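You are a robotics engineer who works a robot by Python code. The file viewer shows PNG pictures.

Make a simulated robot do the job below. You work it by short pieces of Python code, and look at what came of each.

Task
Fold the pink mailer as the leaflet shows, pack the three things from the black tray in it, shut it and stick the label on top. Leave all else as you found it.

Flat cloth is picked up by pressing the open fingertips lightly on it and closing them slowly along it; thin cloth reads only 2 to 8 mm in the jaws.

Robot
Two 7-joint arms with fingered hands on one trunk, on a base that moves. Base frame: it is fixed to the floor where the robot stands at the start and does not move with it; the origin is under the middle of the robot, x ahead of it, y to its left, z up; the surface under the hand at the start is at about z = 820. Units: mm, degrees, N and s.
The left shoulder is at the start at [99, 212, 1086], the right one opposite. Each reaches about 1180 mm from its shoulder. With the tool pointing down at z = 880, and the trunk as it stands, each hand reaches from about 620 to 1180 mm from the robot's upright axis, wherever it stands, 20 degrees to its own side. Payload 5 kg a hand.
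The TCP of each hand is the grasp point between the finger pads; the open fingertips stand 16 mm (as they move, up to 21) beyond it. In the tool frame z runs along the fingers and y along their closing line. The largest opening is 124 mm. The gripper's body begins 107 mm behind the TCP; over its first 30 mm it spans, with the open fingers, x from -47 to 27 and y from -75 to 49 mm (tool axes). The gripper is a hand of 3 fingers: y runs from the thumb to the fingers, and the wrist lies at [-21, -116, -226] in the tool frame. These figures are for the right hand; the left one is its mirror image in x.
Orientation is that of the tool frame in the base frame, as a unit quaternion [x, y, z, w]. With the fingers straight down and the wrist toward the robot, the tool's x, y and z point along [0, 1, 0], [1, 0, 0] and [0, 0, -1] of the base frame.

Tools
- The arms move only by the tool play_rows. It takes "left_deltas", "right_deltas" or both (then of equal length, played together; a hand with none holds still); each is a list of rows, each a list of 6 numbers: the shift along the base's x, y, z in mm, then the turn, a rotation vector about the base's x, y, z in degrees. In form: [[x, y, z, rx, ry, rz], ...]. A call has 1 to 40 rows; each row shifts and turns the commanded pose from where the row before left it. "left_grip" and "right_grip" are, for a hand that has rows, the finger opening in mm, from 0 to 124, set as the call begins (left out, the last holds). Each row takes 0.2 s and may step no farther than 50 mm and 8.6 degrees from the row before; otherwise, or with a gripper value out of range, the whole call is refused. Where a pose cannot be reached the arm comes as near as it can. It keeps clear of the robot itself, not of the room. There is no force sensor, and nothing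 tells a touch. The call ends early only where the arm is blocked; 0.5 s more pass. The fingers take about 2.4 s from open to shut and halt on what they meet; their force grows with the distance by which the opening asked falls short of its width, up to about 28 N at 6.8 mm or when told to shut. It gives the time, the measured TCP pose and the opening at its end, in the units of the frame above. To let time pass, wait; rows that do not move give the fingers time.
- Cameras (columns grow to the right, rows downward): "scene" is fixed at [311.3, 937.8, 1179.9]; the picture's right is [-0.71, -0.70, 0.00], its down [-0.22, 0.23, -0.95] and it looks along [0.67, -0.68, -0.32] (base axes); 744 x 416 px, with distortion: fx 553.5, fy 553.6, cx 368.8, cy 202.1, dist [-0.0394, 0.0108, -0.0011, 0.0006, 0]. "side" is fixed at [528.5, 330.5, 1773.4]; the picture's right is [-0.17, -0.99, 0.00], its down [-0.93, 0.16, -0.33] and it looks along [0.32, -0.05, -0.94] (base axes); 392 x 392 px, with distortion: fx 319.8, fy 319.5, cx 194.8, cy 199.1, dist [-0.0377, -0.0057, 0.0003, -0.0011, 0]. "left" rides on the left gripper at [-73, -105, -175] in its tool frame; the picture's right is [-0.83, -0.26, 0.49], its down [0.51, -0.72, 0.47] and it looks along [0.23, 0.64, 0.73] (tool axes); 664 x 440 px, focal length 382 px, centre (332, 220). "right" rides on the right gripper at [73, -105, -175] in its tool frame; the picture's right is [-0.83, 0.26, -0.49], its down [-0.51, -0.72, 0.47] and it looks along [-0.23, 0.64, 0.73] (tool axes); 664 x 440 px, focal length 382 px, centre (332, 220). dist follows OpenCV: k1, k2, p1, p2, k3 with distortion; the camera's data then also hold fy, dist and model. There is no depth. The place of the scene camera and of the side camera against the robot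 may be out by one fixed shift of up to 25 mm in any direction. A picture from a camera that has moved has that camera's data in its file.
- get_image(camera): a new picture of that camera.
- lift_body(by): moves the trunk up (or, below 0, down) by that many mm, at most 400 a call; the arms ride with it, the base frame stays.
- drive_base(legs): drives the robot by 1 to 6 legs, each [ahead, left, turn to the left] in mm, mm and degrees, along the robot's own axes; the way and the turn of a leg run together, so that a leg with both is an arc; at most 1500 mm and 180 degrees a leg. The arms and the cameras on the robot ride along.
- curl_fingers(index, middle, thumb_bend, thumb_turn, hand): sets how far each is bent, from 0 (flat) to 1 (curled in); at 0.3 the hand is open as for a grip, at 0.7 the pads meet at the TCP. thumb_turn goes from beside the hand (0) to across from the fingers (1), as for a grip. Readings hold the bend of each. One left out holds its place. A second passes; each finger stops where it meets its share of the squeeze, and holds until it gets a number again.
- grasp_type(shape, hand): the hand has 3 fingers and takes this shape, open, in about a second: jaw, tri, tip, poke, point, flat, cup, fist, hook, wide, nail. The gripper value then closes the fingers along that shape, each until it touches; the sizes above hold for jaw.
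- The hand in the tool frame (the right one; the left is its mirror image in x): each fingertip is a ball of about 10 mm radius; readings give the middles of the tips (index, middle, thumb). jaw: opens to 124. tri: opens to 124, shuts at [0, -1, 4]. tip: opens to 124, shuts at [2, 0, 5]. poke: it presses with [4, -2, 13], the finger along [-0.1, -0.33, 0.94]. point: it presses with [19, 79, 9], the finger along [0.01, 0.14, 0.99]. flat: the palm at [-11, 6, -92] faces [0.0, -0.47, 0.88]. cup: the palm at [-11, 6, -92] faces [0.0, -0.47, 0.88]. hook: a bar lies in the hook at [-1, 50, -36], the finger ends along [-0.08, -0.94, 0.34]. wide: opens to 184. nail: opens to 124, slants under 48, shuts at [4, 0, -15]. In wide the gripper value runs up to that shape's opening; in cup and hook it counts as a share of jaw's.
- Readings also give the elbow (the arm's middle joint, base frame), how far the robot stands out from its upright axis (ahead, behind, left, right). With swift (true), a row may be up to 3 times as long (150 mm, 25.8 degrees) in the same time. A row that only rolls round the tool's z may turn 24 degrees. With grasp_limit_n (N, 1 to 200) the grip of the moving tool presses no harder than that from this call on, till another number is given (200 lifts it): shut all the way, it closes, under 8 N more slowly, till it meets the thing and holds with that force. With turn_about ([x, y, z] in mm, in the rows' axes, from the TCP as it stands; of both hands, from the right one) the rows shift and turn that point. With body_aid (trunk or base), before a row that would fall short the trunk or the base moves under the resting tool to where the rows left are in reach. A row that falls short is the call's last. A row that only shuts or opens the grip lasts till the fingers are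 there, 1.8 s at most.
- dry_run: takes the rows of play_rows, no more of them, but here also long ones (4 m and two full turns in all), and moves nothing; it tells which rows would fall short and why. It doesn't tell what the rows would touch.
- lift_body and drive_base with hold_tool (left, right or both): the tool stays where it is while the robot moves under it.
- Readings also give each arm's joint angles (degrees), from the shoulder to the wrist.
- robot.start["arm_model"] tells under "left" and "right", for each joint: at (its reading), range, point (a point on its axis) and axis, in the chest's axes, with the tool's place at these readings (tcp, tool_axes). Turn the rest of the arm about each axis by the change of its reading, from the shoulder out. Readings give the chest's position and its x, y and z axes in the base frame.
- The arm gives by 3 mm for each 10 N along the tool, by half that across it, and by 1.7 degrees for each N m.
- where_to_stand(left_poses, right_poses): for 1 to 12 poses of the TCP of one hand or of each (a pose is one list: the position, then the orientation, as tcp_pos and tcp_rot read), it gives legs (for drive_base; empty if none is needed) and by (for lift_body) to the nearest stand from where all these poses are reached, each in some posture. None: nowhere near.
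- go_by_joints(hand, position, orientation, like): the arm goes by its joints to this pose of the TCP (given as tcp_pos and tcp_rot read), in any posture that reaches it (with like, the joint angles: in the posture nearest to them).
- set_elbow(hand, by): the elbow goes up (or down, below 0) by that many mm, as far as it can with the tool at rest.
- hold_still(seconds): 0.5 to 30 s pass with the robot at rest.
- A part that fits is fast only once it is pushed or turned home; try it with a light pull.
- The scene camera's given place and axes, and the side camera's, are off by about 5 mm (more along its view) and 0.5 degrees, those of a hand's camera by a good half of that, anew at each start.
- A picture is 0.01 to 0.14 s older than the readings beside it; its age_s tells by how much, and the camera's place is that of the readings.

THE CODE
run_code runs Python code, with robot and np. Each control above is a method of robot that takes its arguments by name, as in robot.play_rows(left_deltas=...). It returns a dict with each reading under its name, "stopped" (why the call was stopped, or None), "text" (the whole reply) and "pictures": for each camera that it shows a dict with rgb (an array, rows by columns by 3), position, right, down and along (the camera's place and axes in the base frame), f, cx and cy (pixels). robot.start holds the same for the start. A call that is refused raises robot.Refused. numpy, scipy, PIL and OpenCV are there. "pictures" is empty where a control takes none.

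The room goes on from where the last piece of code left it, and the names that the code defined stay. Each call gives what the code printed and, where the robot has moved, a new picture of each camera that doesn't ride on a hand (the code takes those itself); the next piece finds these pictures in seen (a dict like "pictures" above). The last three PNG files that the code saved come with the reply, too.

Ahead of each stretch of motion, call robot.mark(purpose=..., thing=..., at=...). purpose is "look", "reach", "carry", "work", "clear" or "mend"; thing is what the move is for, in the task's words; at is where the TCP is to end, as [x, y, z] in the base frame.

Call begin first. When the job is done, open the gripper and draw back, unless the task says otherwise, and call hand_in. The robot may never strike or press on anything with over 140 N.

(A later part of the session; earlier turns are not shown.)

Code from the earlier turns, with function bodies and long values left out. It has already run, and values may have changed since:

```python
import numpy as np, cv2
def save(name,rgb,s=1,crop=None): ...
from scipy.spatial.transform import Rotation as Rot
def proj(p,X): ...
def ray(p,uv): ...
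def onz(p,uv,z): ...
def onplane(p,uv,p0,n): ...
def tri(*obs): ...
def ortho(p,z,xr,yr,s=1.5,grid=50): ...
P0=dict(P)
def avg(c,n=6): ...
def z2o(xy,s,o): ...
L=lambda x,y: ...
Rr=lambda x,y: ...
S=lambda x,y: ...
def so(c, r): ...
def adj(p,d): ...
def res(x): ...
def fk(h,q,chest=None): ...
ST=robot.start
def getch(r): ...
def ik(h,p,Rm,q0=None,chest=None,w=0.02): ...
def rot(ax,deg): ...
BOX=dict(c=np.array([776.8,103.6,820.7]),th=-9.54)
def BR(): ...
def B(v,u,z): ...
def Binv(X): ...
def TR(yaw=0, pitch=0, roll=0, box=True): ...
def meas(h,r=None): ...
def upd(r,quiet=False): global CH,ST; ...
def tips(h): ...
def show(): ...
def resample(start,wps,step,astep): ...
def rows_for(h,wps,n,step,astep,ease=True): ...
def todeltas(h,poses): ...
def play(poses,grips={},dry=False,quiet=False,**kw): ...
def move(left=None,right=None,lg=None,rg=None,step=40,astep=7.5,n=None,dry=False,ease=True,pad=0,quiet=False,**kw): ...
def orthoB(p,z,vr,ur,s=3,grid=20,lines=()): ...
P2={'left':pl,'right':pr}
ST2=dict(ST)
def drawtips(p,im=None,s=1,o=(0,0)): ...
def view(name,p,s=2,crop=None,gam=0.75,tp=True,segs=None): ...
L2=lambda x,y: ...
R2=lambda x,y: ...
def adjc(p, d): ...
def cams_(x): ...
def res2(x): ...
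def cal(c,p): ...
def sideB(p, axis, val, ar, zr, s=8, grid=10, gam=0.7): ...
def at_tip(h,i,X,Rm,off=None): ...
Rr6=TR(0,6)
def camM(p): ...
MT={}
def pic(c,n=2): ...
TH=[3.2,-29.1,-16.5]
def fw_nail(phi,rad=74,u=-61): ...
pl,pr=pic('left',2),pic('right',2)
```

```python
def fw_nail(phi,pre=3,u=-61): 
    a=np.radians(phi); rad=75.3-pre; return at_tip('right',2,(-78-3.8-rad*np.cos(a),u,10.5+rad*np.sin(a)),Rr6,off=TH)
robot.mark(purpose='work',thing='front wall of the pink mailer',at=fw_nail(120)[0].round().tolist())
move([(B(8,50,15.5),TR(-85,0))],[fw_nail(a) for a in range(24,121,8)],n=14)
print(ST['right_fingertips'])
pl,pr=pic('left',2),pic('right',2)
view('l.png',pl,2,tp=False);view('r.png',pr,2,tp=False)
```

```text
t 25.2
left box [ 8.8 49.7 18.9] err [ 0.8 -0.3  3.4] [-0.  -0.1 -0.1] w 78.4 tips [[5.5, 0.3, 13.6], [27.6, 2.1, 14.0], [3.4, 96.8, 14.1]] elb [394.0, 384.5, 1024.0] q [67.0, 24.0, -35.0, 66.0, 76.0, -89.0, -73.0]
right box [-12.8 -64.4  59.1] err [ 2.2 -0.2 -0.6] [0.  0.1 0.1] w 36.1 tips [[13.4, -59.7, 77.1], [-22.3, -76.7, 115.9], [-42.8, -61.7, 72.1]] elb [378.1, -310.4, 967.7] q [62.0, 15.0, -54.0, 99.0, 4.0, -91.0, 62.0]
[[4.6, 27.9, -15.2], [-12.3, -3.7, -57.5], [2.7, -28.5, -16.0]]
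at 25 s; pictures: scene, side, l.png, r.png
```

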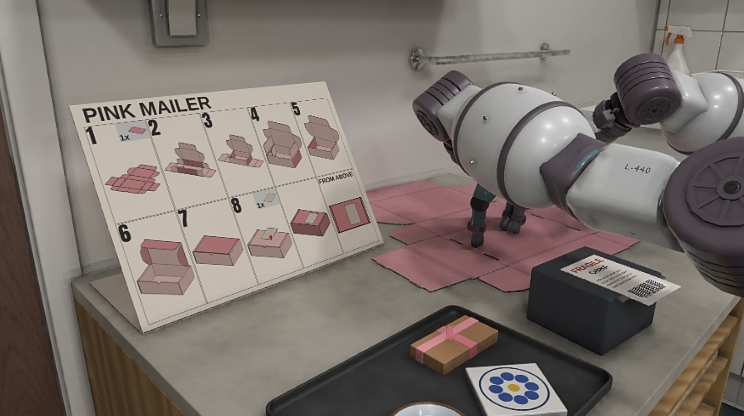

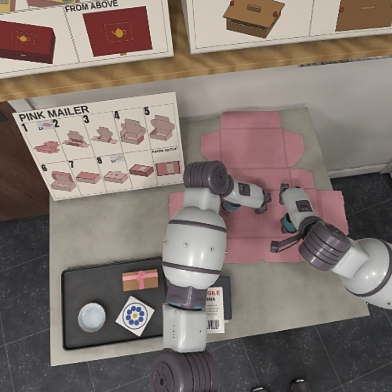

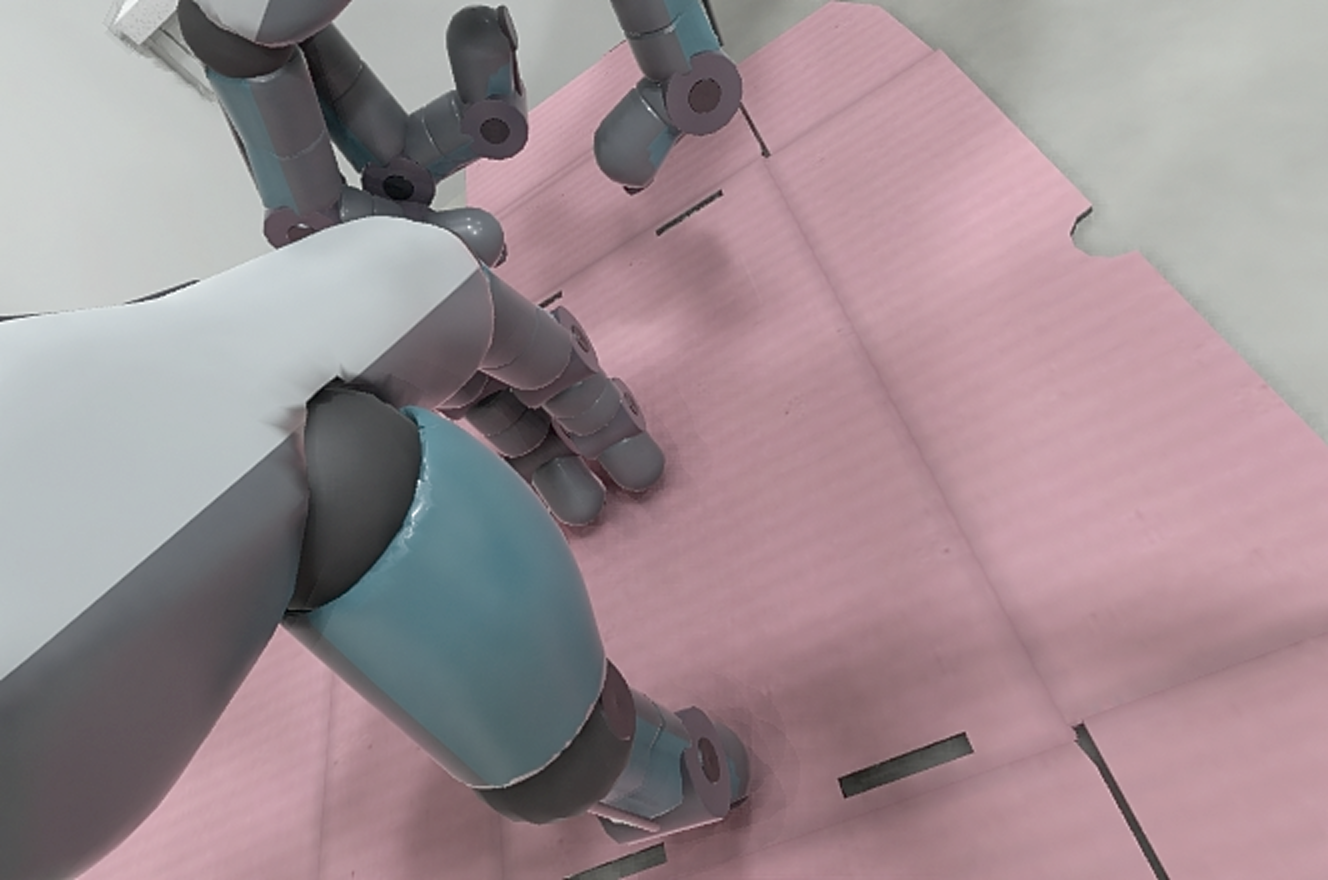

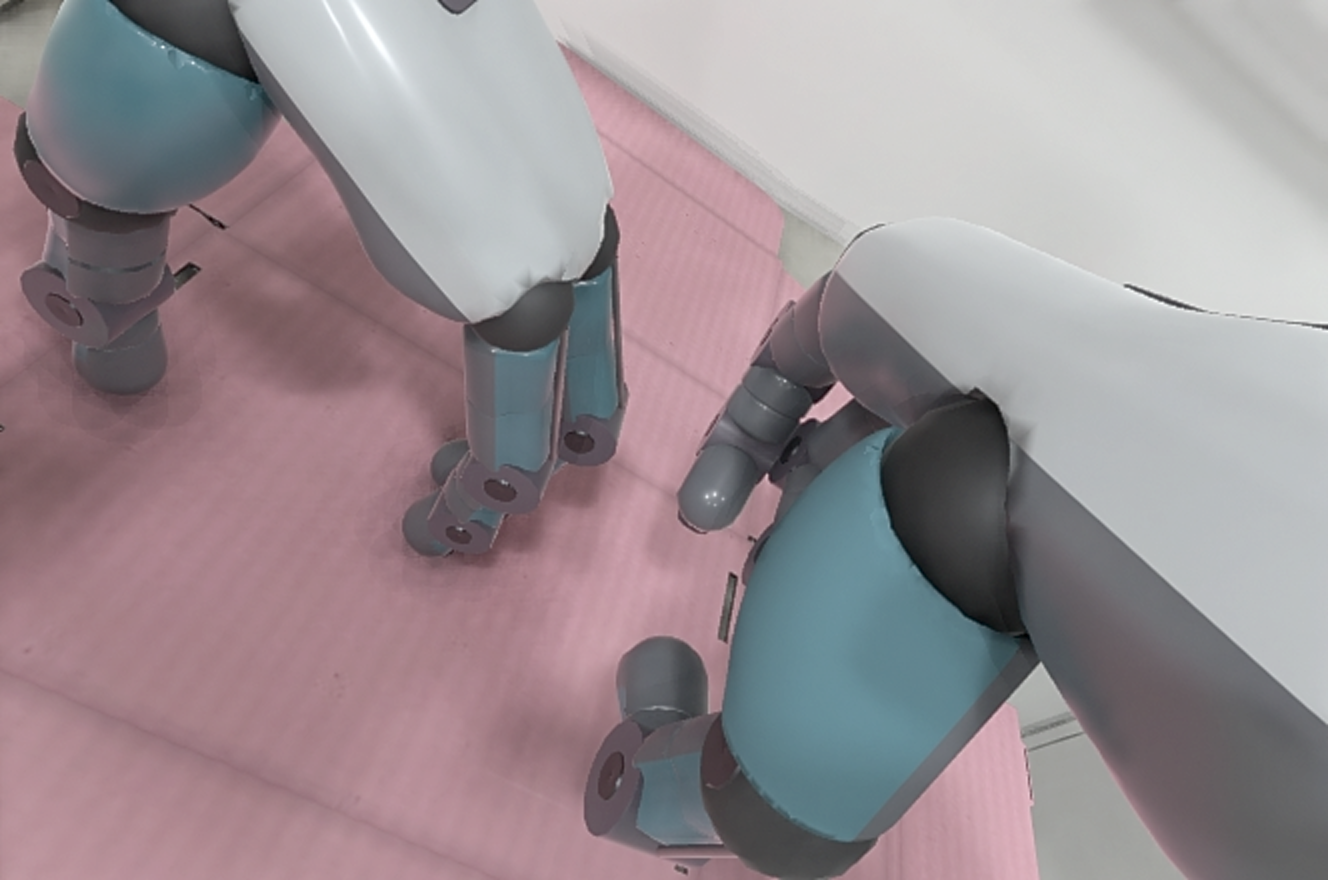

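```python
ANG=dict(f=0,b=0,lid=0,tuck=0,wl=0,wr=0,efl=0,efr=0,ebl=0,ebr=0,ol=0,orr=0,sl=0,sr=0,il=0,ir=0)
def Hg(p,ax,deg):
    T=np.eye(4); Rm=rot(ax,deg); p=np.array([p[0],p[1],1.2]); T[:3,:3]=Rm; T[:3,3]=p-Rm@p; return T
def panels(A=None):
    A={**ANG,**(A or {})}; out={}
    def add(n,T,poly): out[n]=(T,np.array([(T@[a,b,1.4,1])[:3] for a,b in poly]))
    I=np.eye(4); add('base',I,[(-78,-119),(-78,119),(78,119),(78,-119)])
    Tf=Hg((-78,0),[0,1,0],A['f']); add('f',Tf,[(-78,-116),(-153.2,-116),(-153.2,-11),(-143,0),(-153.2,11),(-153.2,116),(-78,116)])
    Tb=Hg((78,0),[0,-1,0],A['b']); add('b',Tb,[(78,-116),(155,-116),(155,116),(78,116)])
    Tl=Tb@Hg((155,0),[0,-1,0],A['lid']); add('lid',Tl,[(155,-109),(306.6,-109),(306.6,109),(155,109)])
    add('tuck',Tl@Hg((306.6,0),[0,-1,0],A['tuck']),[(306.6,-103.3),(362,-103.3),(373,-92),(373,92),(362,103.3),(306.6,103.3)])
    for s,k in [(1,'l'),(-1,'r')]:
        add('w'+k,Tl@Hg((0,s*109),[s,0,0],A['w'+k]),[(155,s*109),(162,s*124),(175,s*141),(195,s*159),(219.5,s*174.3),(273,s*174.3),(299,s*109)])
        for sv,kk,T in [(-1,'f',Tf),(1,'b',Tb)]:
            add('e'+kk+k,T@Hg((0,s*116),[s,0,0],A['e'+kk+k]),[(sv*80,s*116),(sv*80,s*185),(sv*83,s*188),(sv*134.8,s*188),(sv*147,s*163),(sv*151,s*116)])
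        To=Hg((0,s*119),[s,0,0],A['ol' if s>0 else 'orr']); add('o'+k,To,[(-78.3,s*119),(-78.3,s*194.7),(78.3,s*194.7),(78.3,s*119)])
        Ts=To@Hg((0,s*194.7),[s,0,0],A['s'+k]); Ti=Ts@Hg((0,s*199.7),[s,0,0],A['i'+k])
        add('i'+k,Ti,[(-74,s*199.7),(-71,s*274.6),(71,s*274.6),(74,s*199.7)])
        for sv in (1,-1): add('slot%d%d'%(s,sv),I,[(sv*25,s*110.5),(sv*56.5,s*110.5),(sv*56.5,s*114.8),(sv*25,s*114.8)])
    return out
def segs(A=None,only=None):
    o=[]
    for n,(T,P_) in panels(A).items():
        if only and n not in only: continue
        W=BOX['c']+P_@BR().T
        o+=[(W[i],W[(i+1)%len(W)]) for i in range(len(W))]
    return o
def ppt(n,a,b,A=None,z=1.4): return (panels(A)[n][0]@[a,b,z,1])[:3]
def fitang(key,n,ab,p,uv,rng=(-30,200),A=None):
    an=np.arange(rng[0],rng[1],.5); e=[np.linalg.norm(proj(p,B(*ppt(n,*ab,{**(A or {}),key:a})))-uv) for a in an]; i=int(np.argmin(e)); return an[i],round(e[i],1)
ps,pd=pic('scene',3),pic('side',3)
view('l.png',pl,2,tp=False,segs=segs()); view('a.png',ps,5,(360,170,650,320),tp=False,segs=segs())
print(fitang('f','f',(-153.2,11),pl,z2o((1141,252),2,(0,0))),fitang('f','f',(-153.2,-116),pl,z2o((940,49),2,(0,0))))
```

```text
(np.float64(-1.0), np.float64(8.8)) (np.float64(-0.5), np.float64(9.3))
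at 25 s; pictures: l.png, a.png
```

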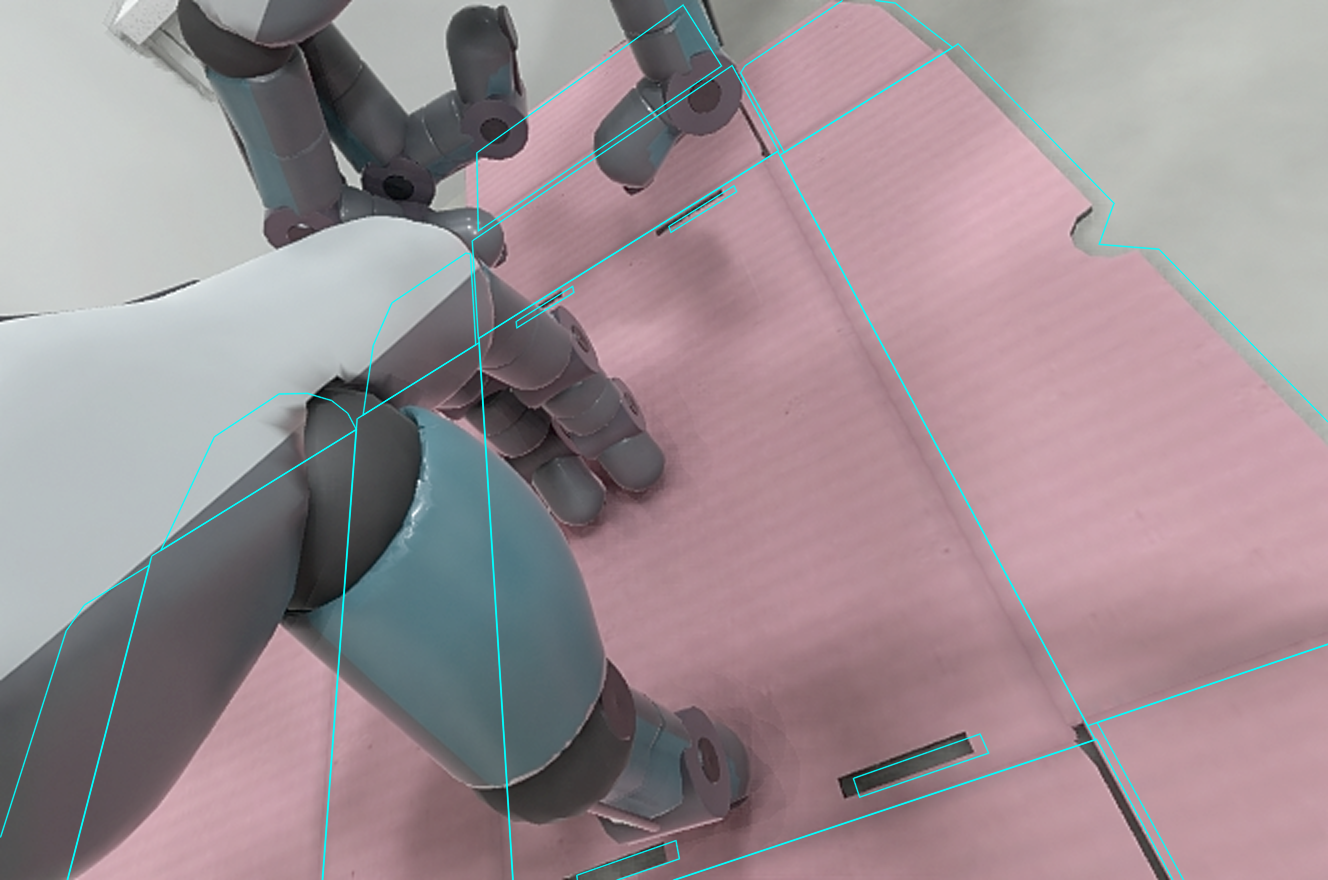

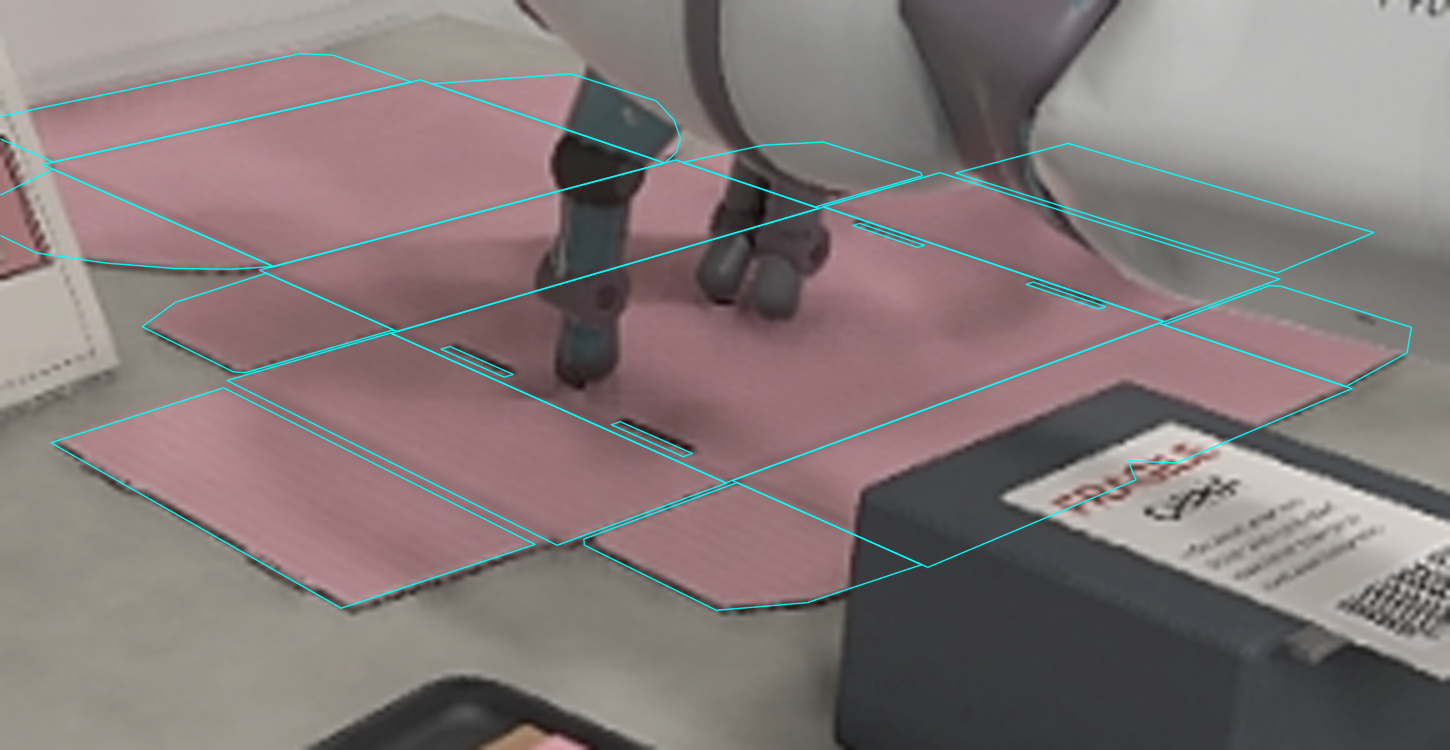

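```python
def fw_nail(phi,pre=5.5,u=-45,Rm=None): 
    a=np.radians(phi); rad=75.3-pre; return at_tip('right',2,(-78-3.8-rad*np.cos(a),u,10.3+rad*np.sin(a)),Rr6 if Rm is None else Rm,off=TH)
robot.mark(purpose='mend',thing='front wall of the pink mailer',at=fw_nail(35)[0].round().tolist())
move([(B(8,50,14),TR(-85,0))],[at_tip('right',2,(-150,-47,45),Rr6,off=TH),at_tip('right',2,(-165,-45,24),Rr6,off=TH),at_tip('right',2,(-165,-45,9.8),Rr6,off=TH)],step=25,quiet=True)
pr=pic('right',2); save('b.png',orthoB(pr,1.6,(-180,0),(-100,160),4))
move(None,[at_tip('right',2,(-151.5,-45,9.8),Rr6,off=TH)],n=5,ease=False)
print(ST['right_fingertips'][2])
pl=pic('left',2); view('a.png',pl,8,(470,20,620,140),tp=False)
move(None,[fw_nail(a) for a in range(5,36,5)],n=7,ease=False)
print(ST['right_fingertips'][2])
pl=pic('left',2); view('l.png',pl,4,(330,0,664,260),tp=False)
```

```text
t 28.8
left box [ 7.4 49.7 18.6] err [-0.6 -0.3  4.6] [ 0.1 -0.3  0.2] w 78.4 tips [[4.2, 0.4, 13.1], [26.4, 2.3, 13.7], [3.1, 97.9, 14.6]] elb [394.0, 384.5, 1024.0] q [67.0, 24.0, -35.0, 66.0, 76.0, -88.0, -74.0]
right box [-124.5  -48.3   -1.4] err [-3.6 -0.1  2.2] [0.  0.3 0.2] w 38.8 tips [[-98.2, -43.6, 16.5], [-133.8, -60.6, 55.5], [-158.8, -46.8, 10.3]] elb [322.5, -310.5, 922.9] q [53.0, 15.0, -60.0, 107.0, -4.0, -94.0, 68.0]
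[1.7, -33.0, -15.0]
t 30.7
left box [ 6.9 49.7 18.6] err [-1.1 -0.3  4.6] [-0.1 -0.3 -0.1] w 78.8 tips [[3.6, 0.3, 13.3], [25.7, 2.1, 13.9], [2.8, 97.8, 14.4]] elb [394.5, 387.0, 1021.9] q [67.0, 24.0, -35.0, 66.0, 76.0, -88.0, -74.0]
right box [-112.5  -47.4   40.5] err [-4.1  0.8  3.5] [0.  0.3 0.2] w 38.7 tips [[-86.2, -42.7, 58.4], [-121.8, -59.7, 97.4], [-144.7, -45.6, 54.5]] elb [340.5, -305.4, 932.7] q [56.0, 15.0, -59.0, 108.0, -1.0, -98.0, 66.0]
[1.9, -30.7, -17.1]
at 31 s; pictures: scene, side, b.png, a.png, l.png
```

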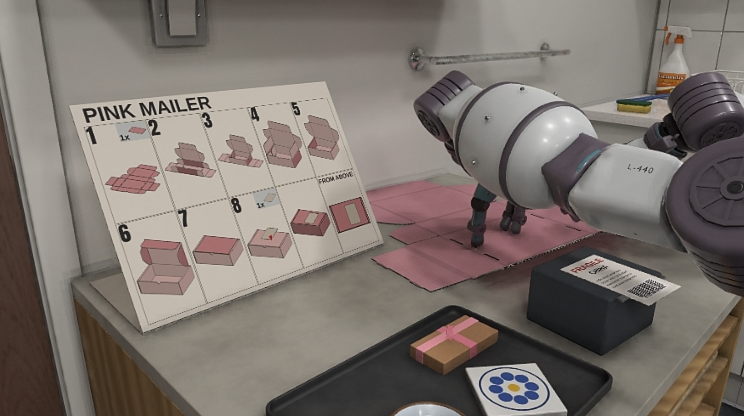

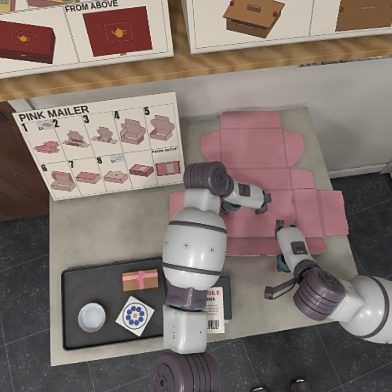

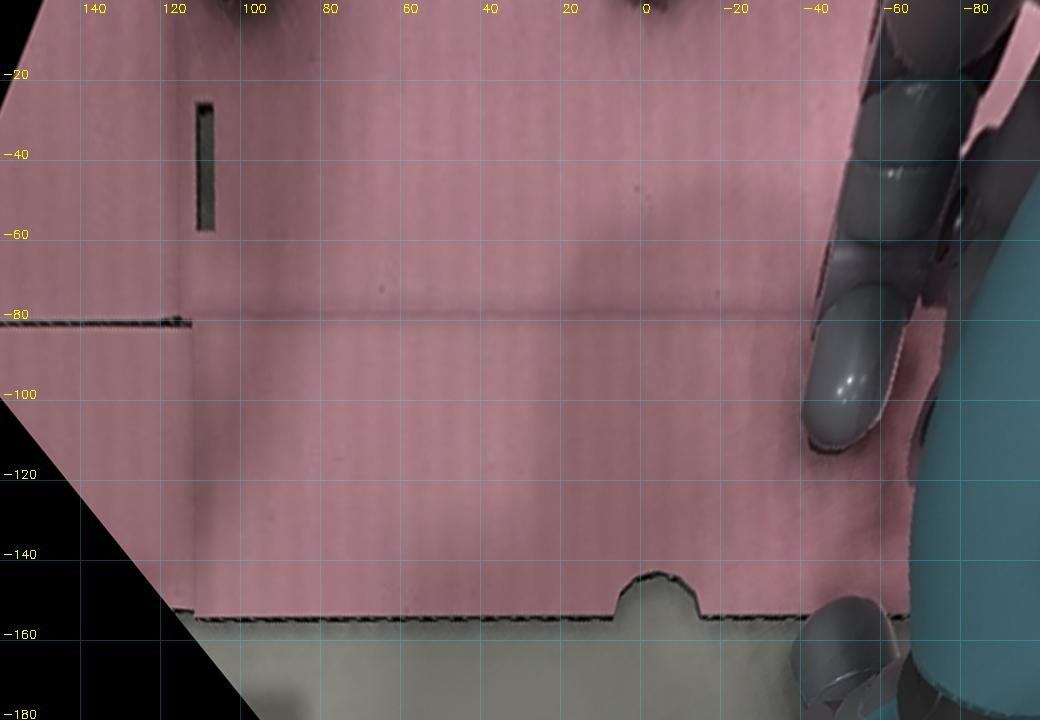

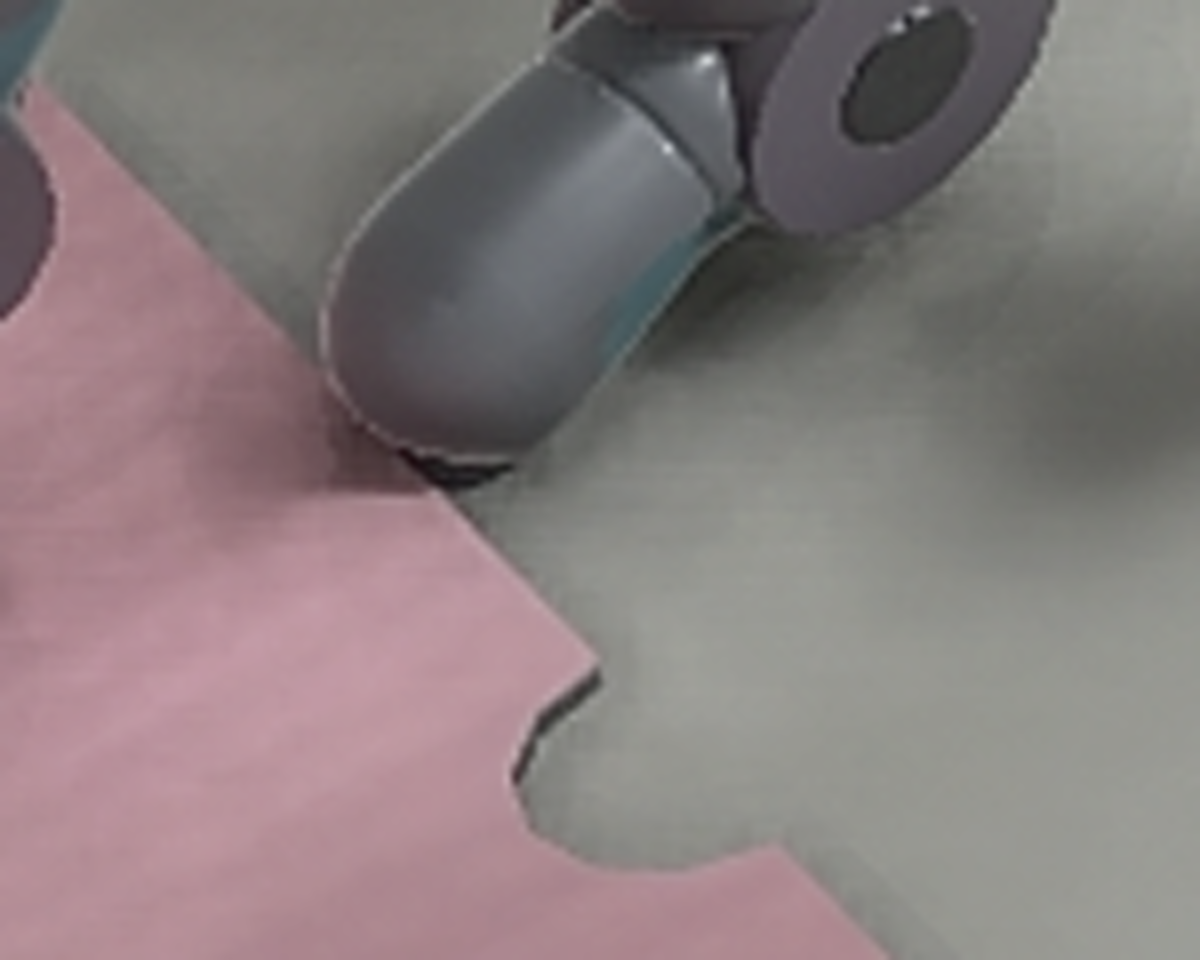

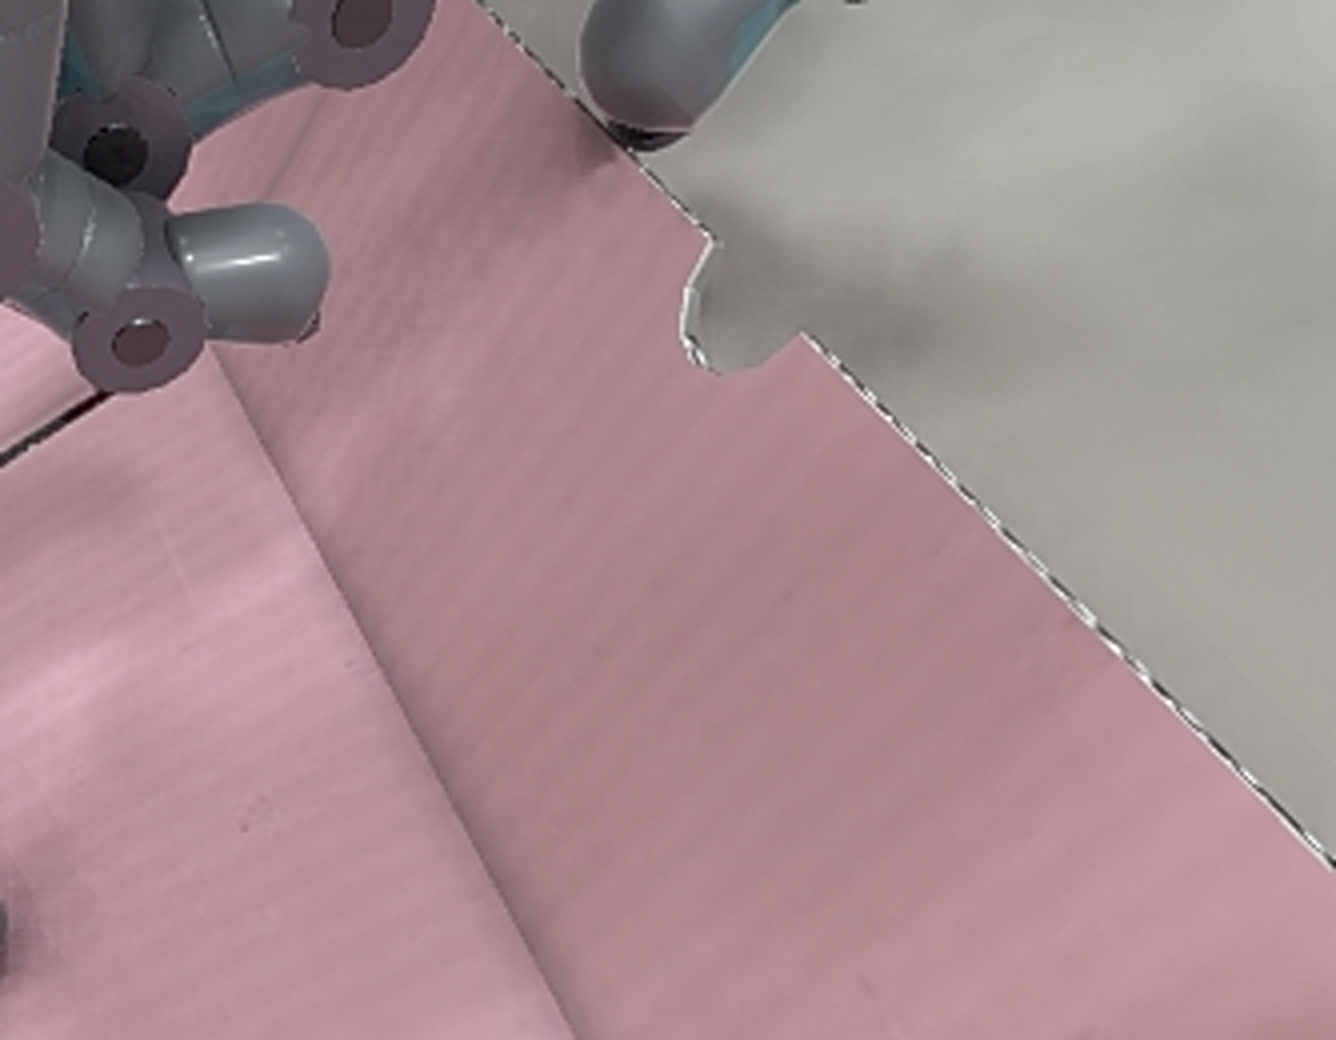

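```python
robot.mark(purpose='work',thing='front wall of the pink mailer',at=fw_nail(120)[0].round().tolist())
move(None,[fw_nail(a,5.0) for a in range(40,76,5)],n=7,ease=False)
print(ST['right_fingertips'][2])
pl=pic('left',1); view('l.png',pl,4,(330,0,664,260),tp=False)
```

```text
t 32.6
left box [ 7.2 49.5 18.5] err [-0.8 -0.5  4.5] [-0.  -0.2 -0.1] w 78.8 tips [[3.9, 0.1, 13.2], [26.0, 1.9, 13.7], [3.2, 97.6, 14.4]] elb [399.7, 385.1, 1023.9] q [67.0, 24.0, -35.0, 66.0, 76.0, -89.0, -74.0]
right box [-69.7 -48.2  70.1] err [-0.4  0.   5.3] [0.1 0.1 0.1] w 34.6 tips [[-43.6, -43.5, 88.1], [-79.3, -60.6, 126.9], [-98.2, -44.9, 84.3]] elb [367.0, -301.3, 954.7] q [60.0, 14.0, -56.0, 105.0, 2.0, -97.0, 64.0]
[3.3, -26.8, -17.1]
at 33 s; pictures: scene, side, l.png
```

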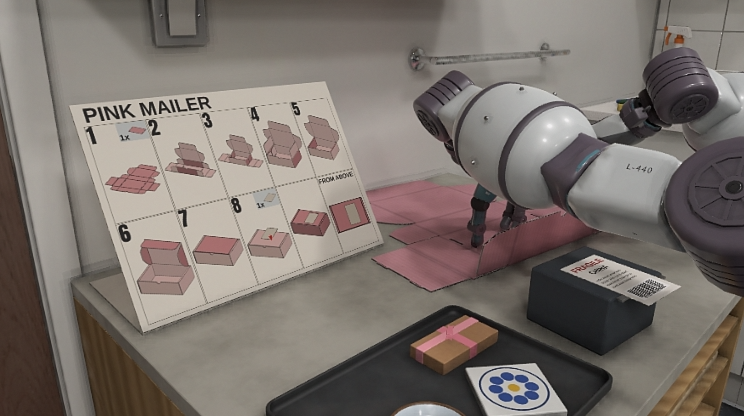

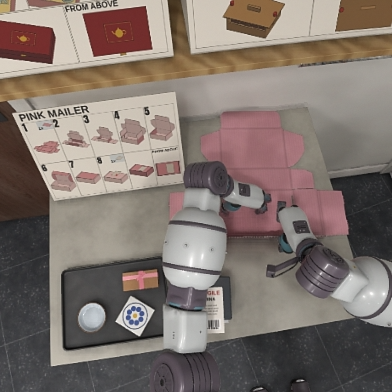

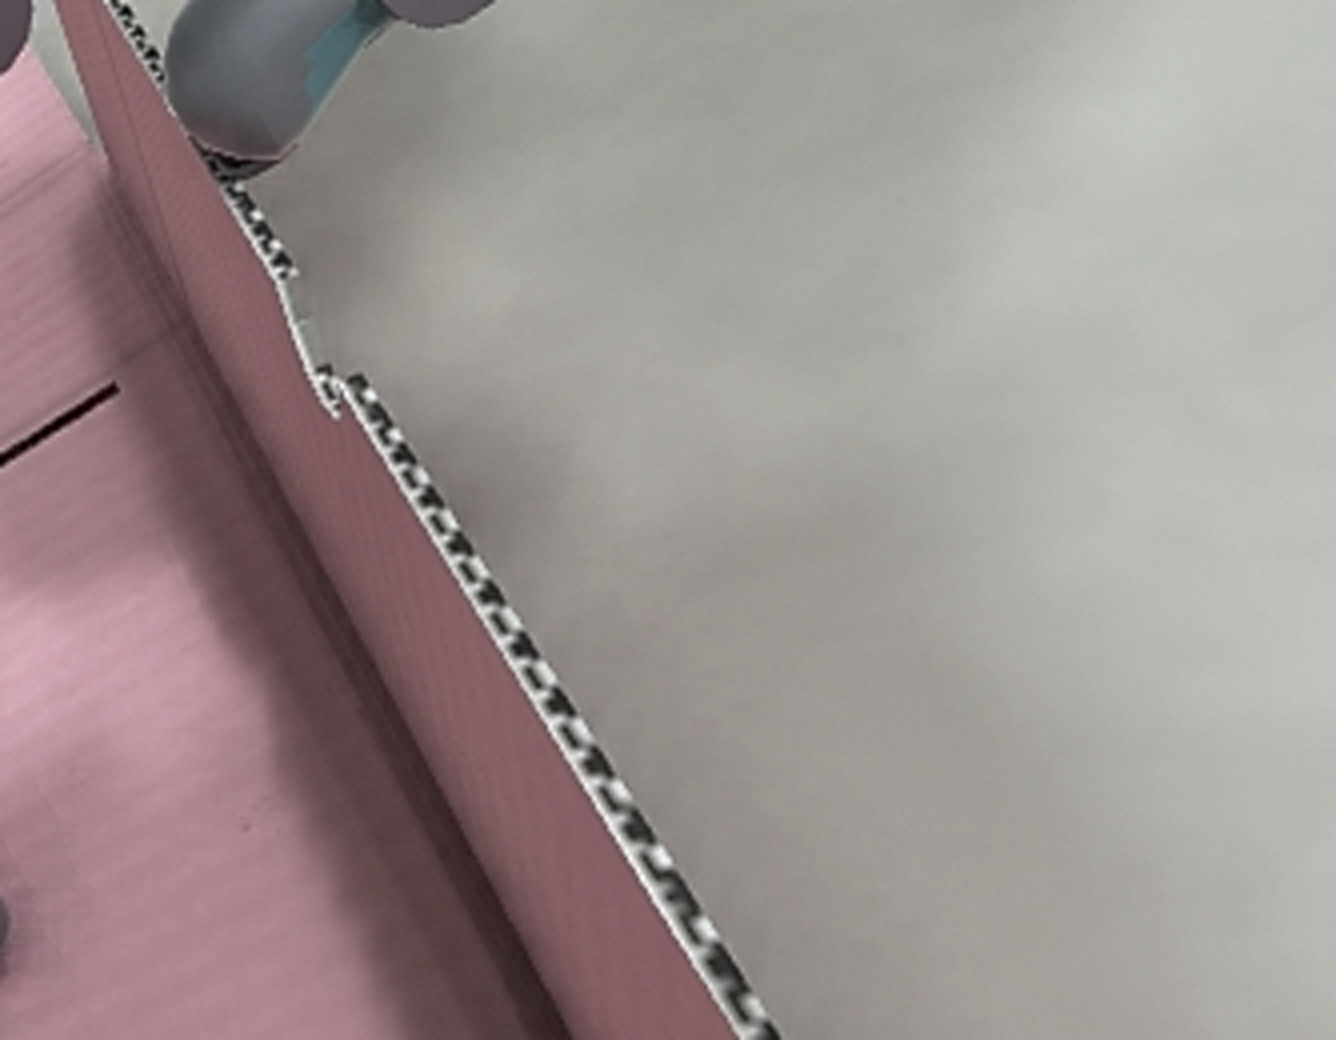

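```python
move(None,[fw_nail(a,4.3) for a in range(80,113,4)],n=7,ease=False)
print(ST['right_fingertips'][2])
pl=pic('left',1); ps=pic('scene',1)
BOX['c']=B(0.5,-3.5,0)
view('l.png',pl,2,tp=False,segs=segs({'f':115},['f','efl','efr','base'])); view('a.png',ps,5,(360,170,650,320),tp=False,segs=segs({'f':115},['f','efl','efr','base','il']))
```

```text
t 35.0
left box [ 7.5 49.6 18.5] err [-0.5 -0.4  4.5] [-0.  -0.1 -0.1] w 78.8 tips [[3.1, -0.0, 13.5], [26.3, 2.0, 13.6], [2.4, 97.4, 15.1]] elb [397.7, 383.7, 1023.4] q [67.0, 24.0, -35.0, 66.0, 76.0, -89.0, -74.0]
right box [-24.  -47.7  67.2] err [0.6 0.5 4.4] [0.1 0.2 0.1] w 37.3 tips [[2.3, -43.0, 85.1], [-33.4, -60.1, 124.0], [-53.8, -44.7, 80.6]] elb [379.6, -298.1, 968.4] q [62.0, 14.0, -55.0, 99.0, 4.0, -93.0, 62.0]
[3.1, -28.3, -16.3]
at 35 s; pictures: scene, side, l.png, a.png
```

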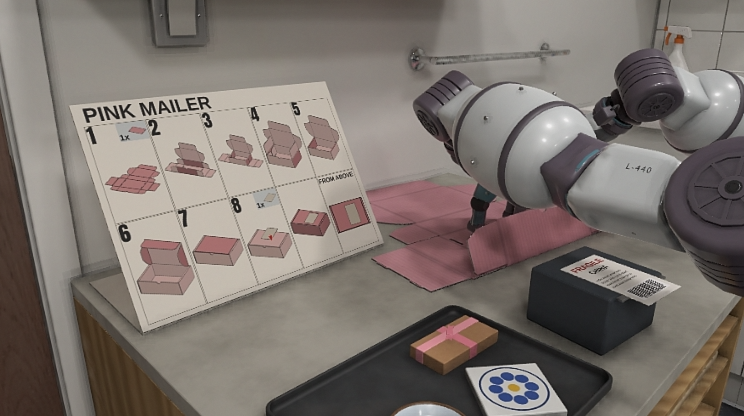

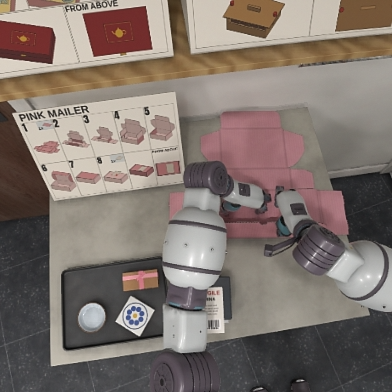

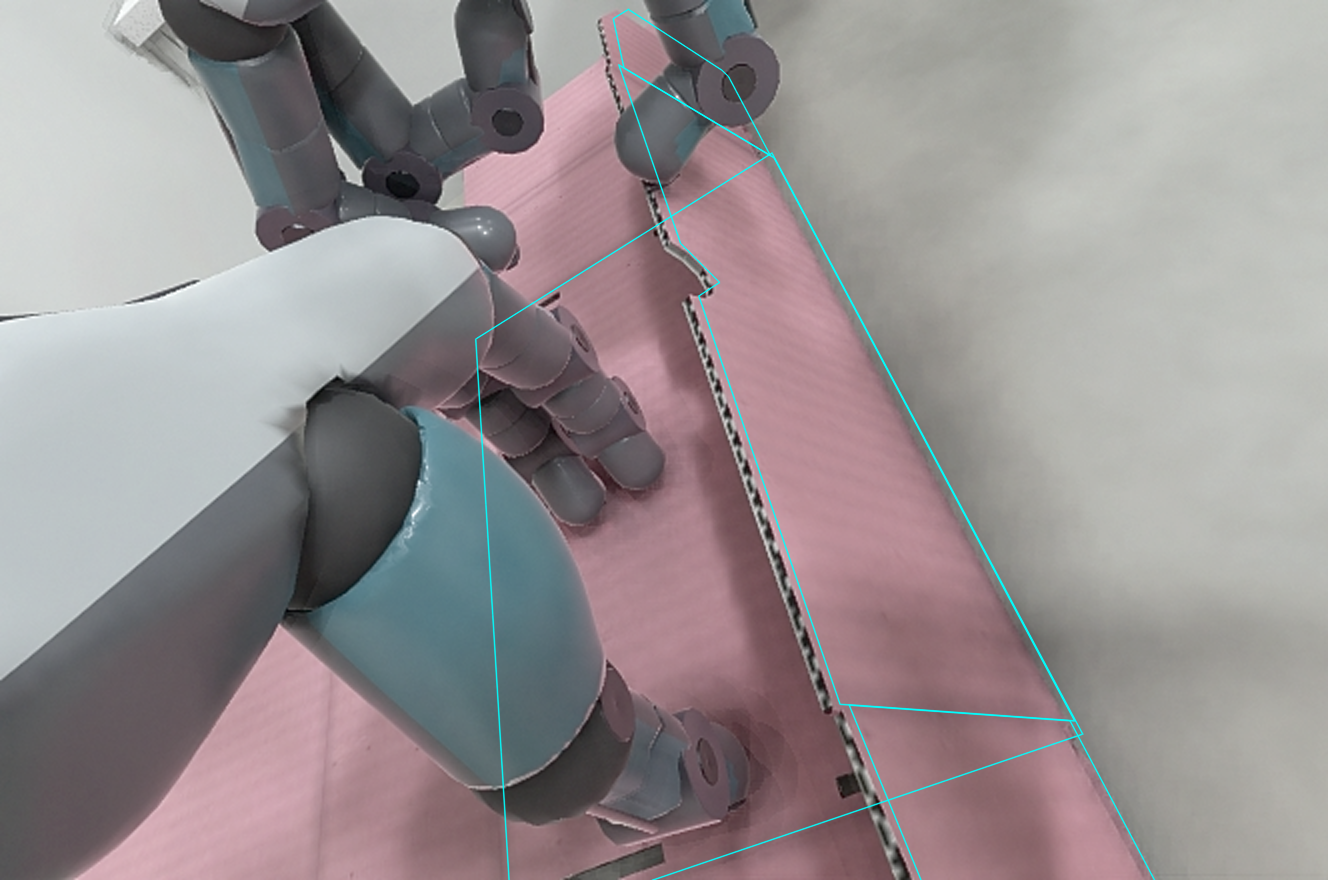

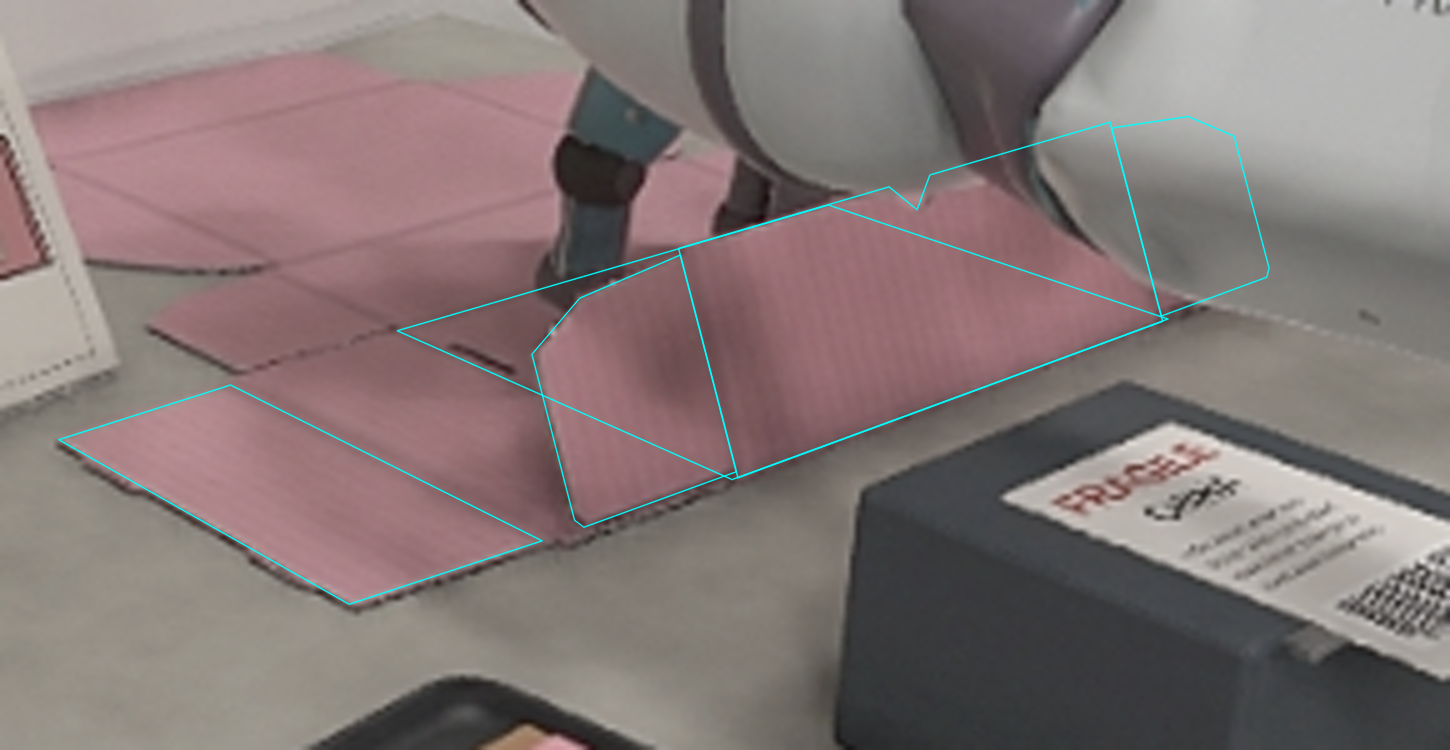

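```python
BOX['c']=B(-0.5,2,0)
robot.mark(purpose='clear',thing='front wall of the pink mailer',at=B(-35,-50,85).round().tolist())
move(None,[at_tip('right',2,(-56,-45,90),Rr6,off=TH),at_tip('right',2,(-66,-50,102),Rr6,off=TH)],n=4,pad=2)
pl=pic('left',1); ps=pic('scene',2)
view('l.png',pl,2,tp=False,segs=segs({'f':90},['f','efl','efr','base'])); view('a.png',ps,5,(360,170,650,320),tp=False,segs=segs({'f':90},['f','efl','efr','base','il']))
```

```text
t 36.2
left box [ 7.9 51.1 18.5] err [-0.1 -0.4  4.5] [-0.  -0.1 -0.1] w 78.8 tips [[3.5, 1.6, 13.5], [26.7, 3.6, 13.6], [2.8, 99.0, 15.1]] elb [397.5, 383.8, 1022.7] q [67.0, 24.0, -35.0, 66.0, 76.0, -89.0, -74.0]
right box [-32.2 -54.1  89.6] err [ 3.1 -0.9  1. ] [-0.1  0.1  0.1] w 37.3 tips [[-6.1, -49.4, 107.6], [-41.9, -66.3, 146.4], [-62.9, -51.3, 102.9]] elb [382.3, -300.6, 968.3] q [62.0, 14.0, -54.0, 102.0, 4.0, -96.0, 62.0]
at 36 s; pictures: scene, side, l.png, a.png
```

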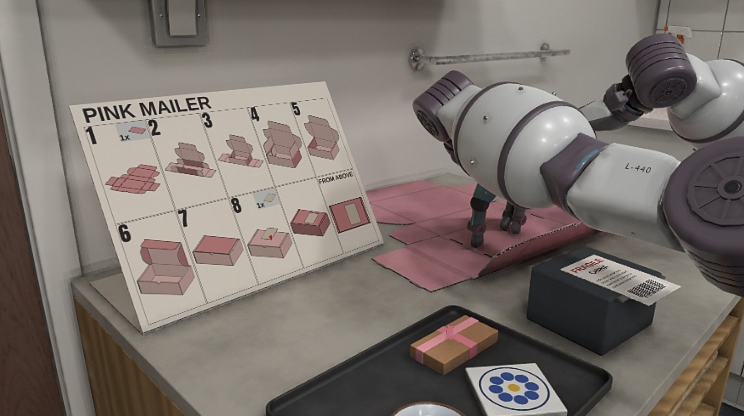

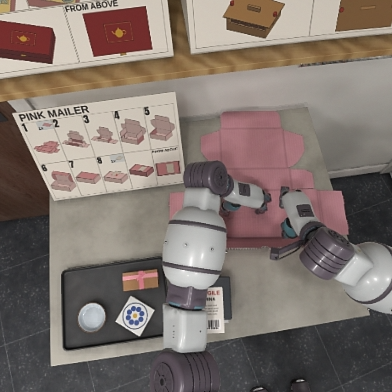

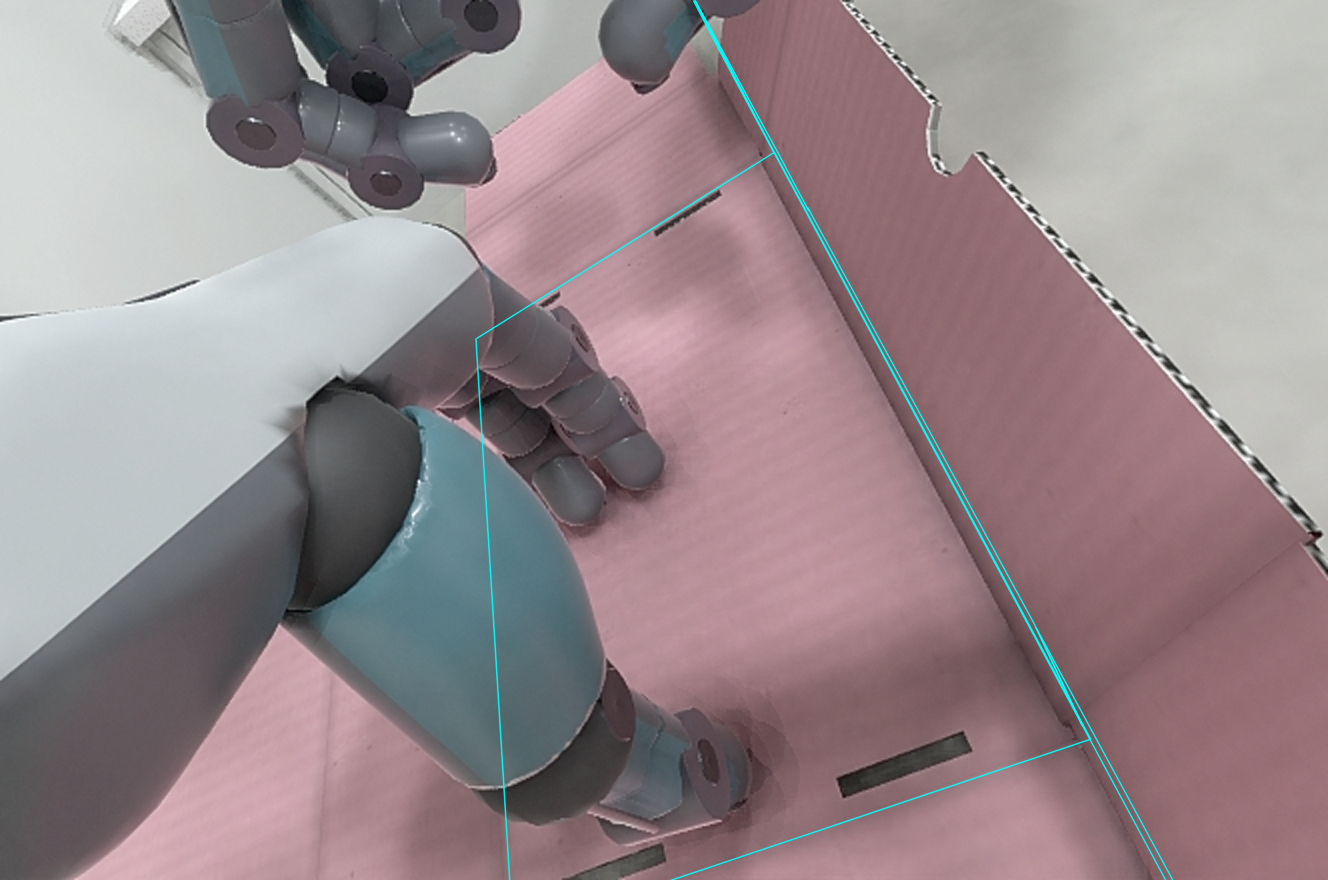

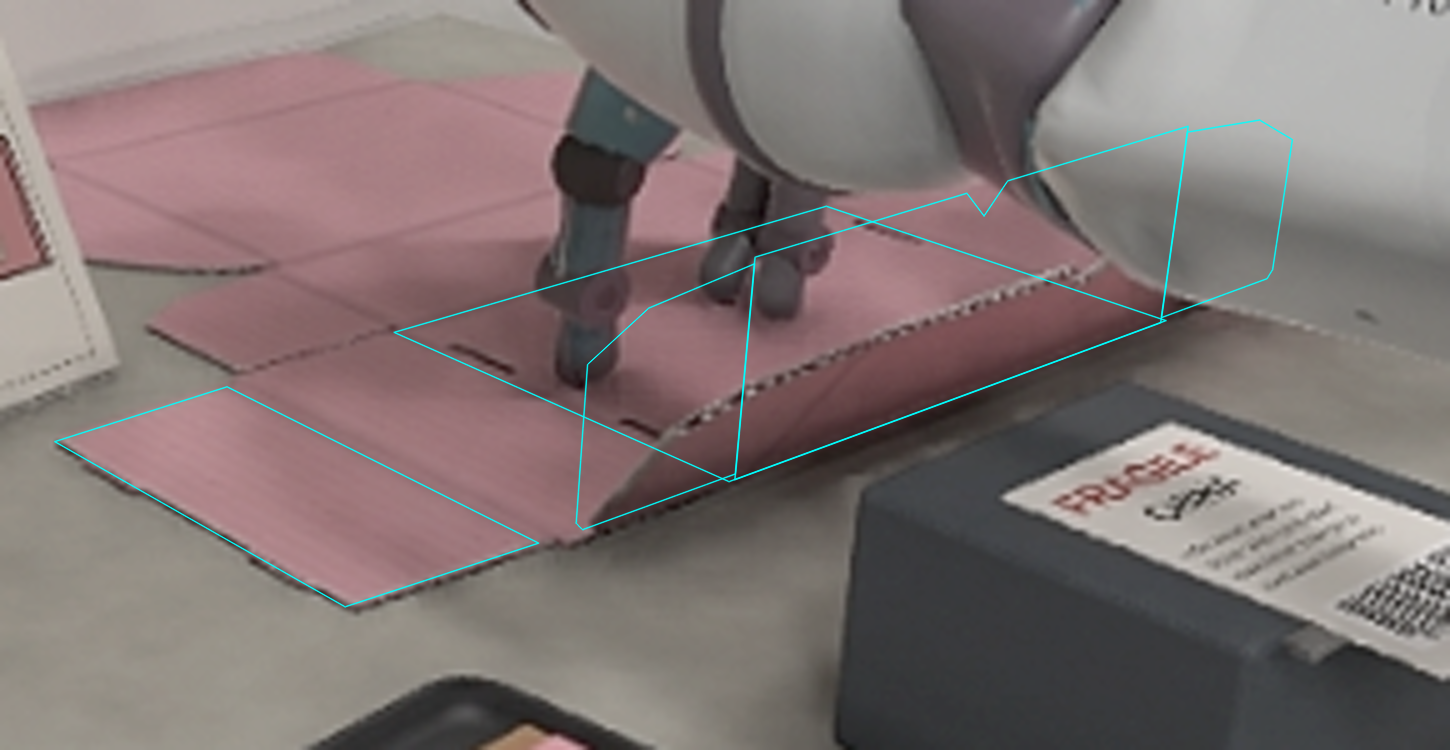

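```python
print(fitang('f','f',(-153.2,11),pl,z2o((978,152),2,(0,0))),fitang('f','f',(-153.2,116),pl,z2o((1313,535),2,(0,0))),fitang('f','f',(-153.2,116),ps,z2o((858,345),5,(360,170))))
pl2=pic('left',1)
view('l.png',pl2,2,tp=False,segs=segs({'f':55},['f','efl','efr','base']))
```

```text
(np.float64(59.5), np.float64(2.2)) (np.float64(59.5), np.float64(2.9)) (np.float64(55.0), np.float64(1.5))
at 36 s; pictures: l.png
```

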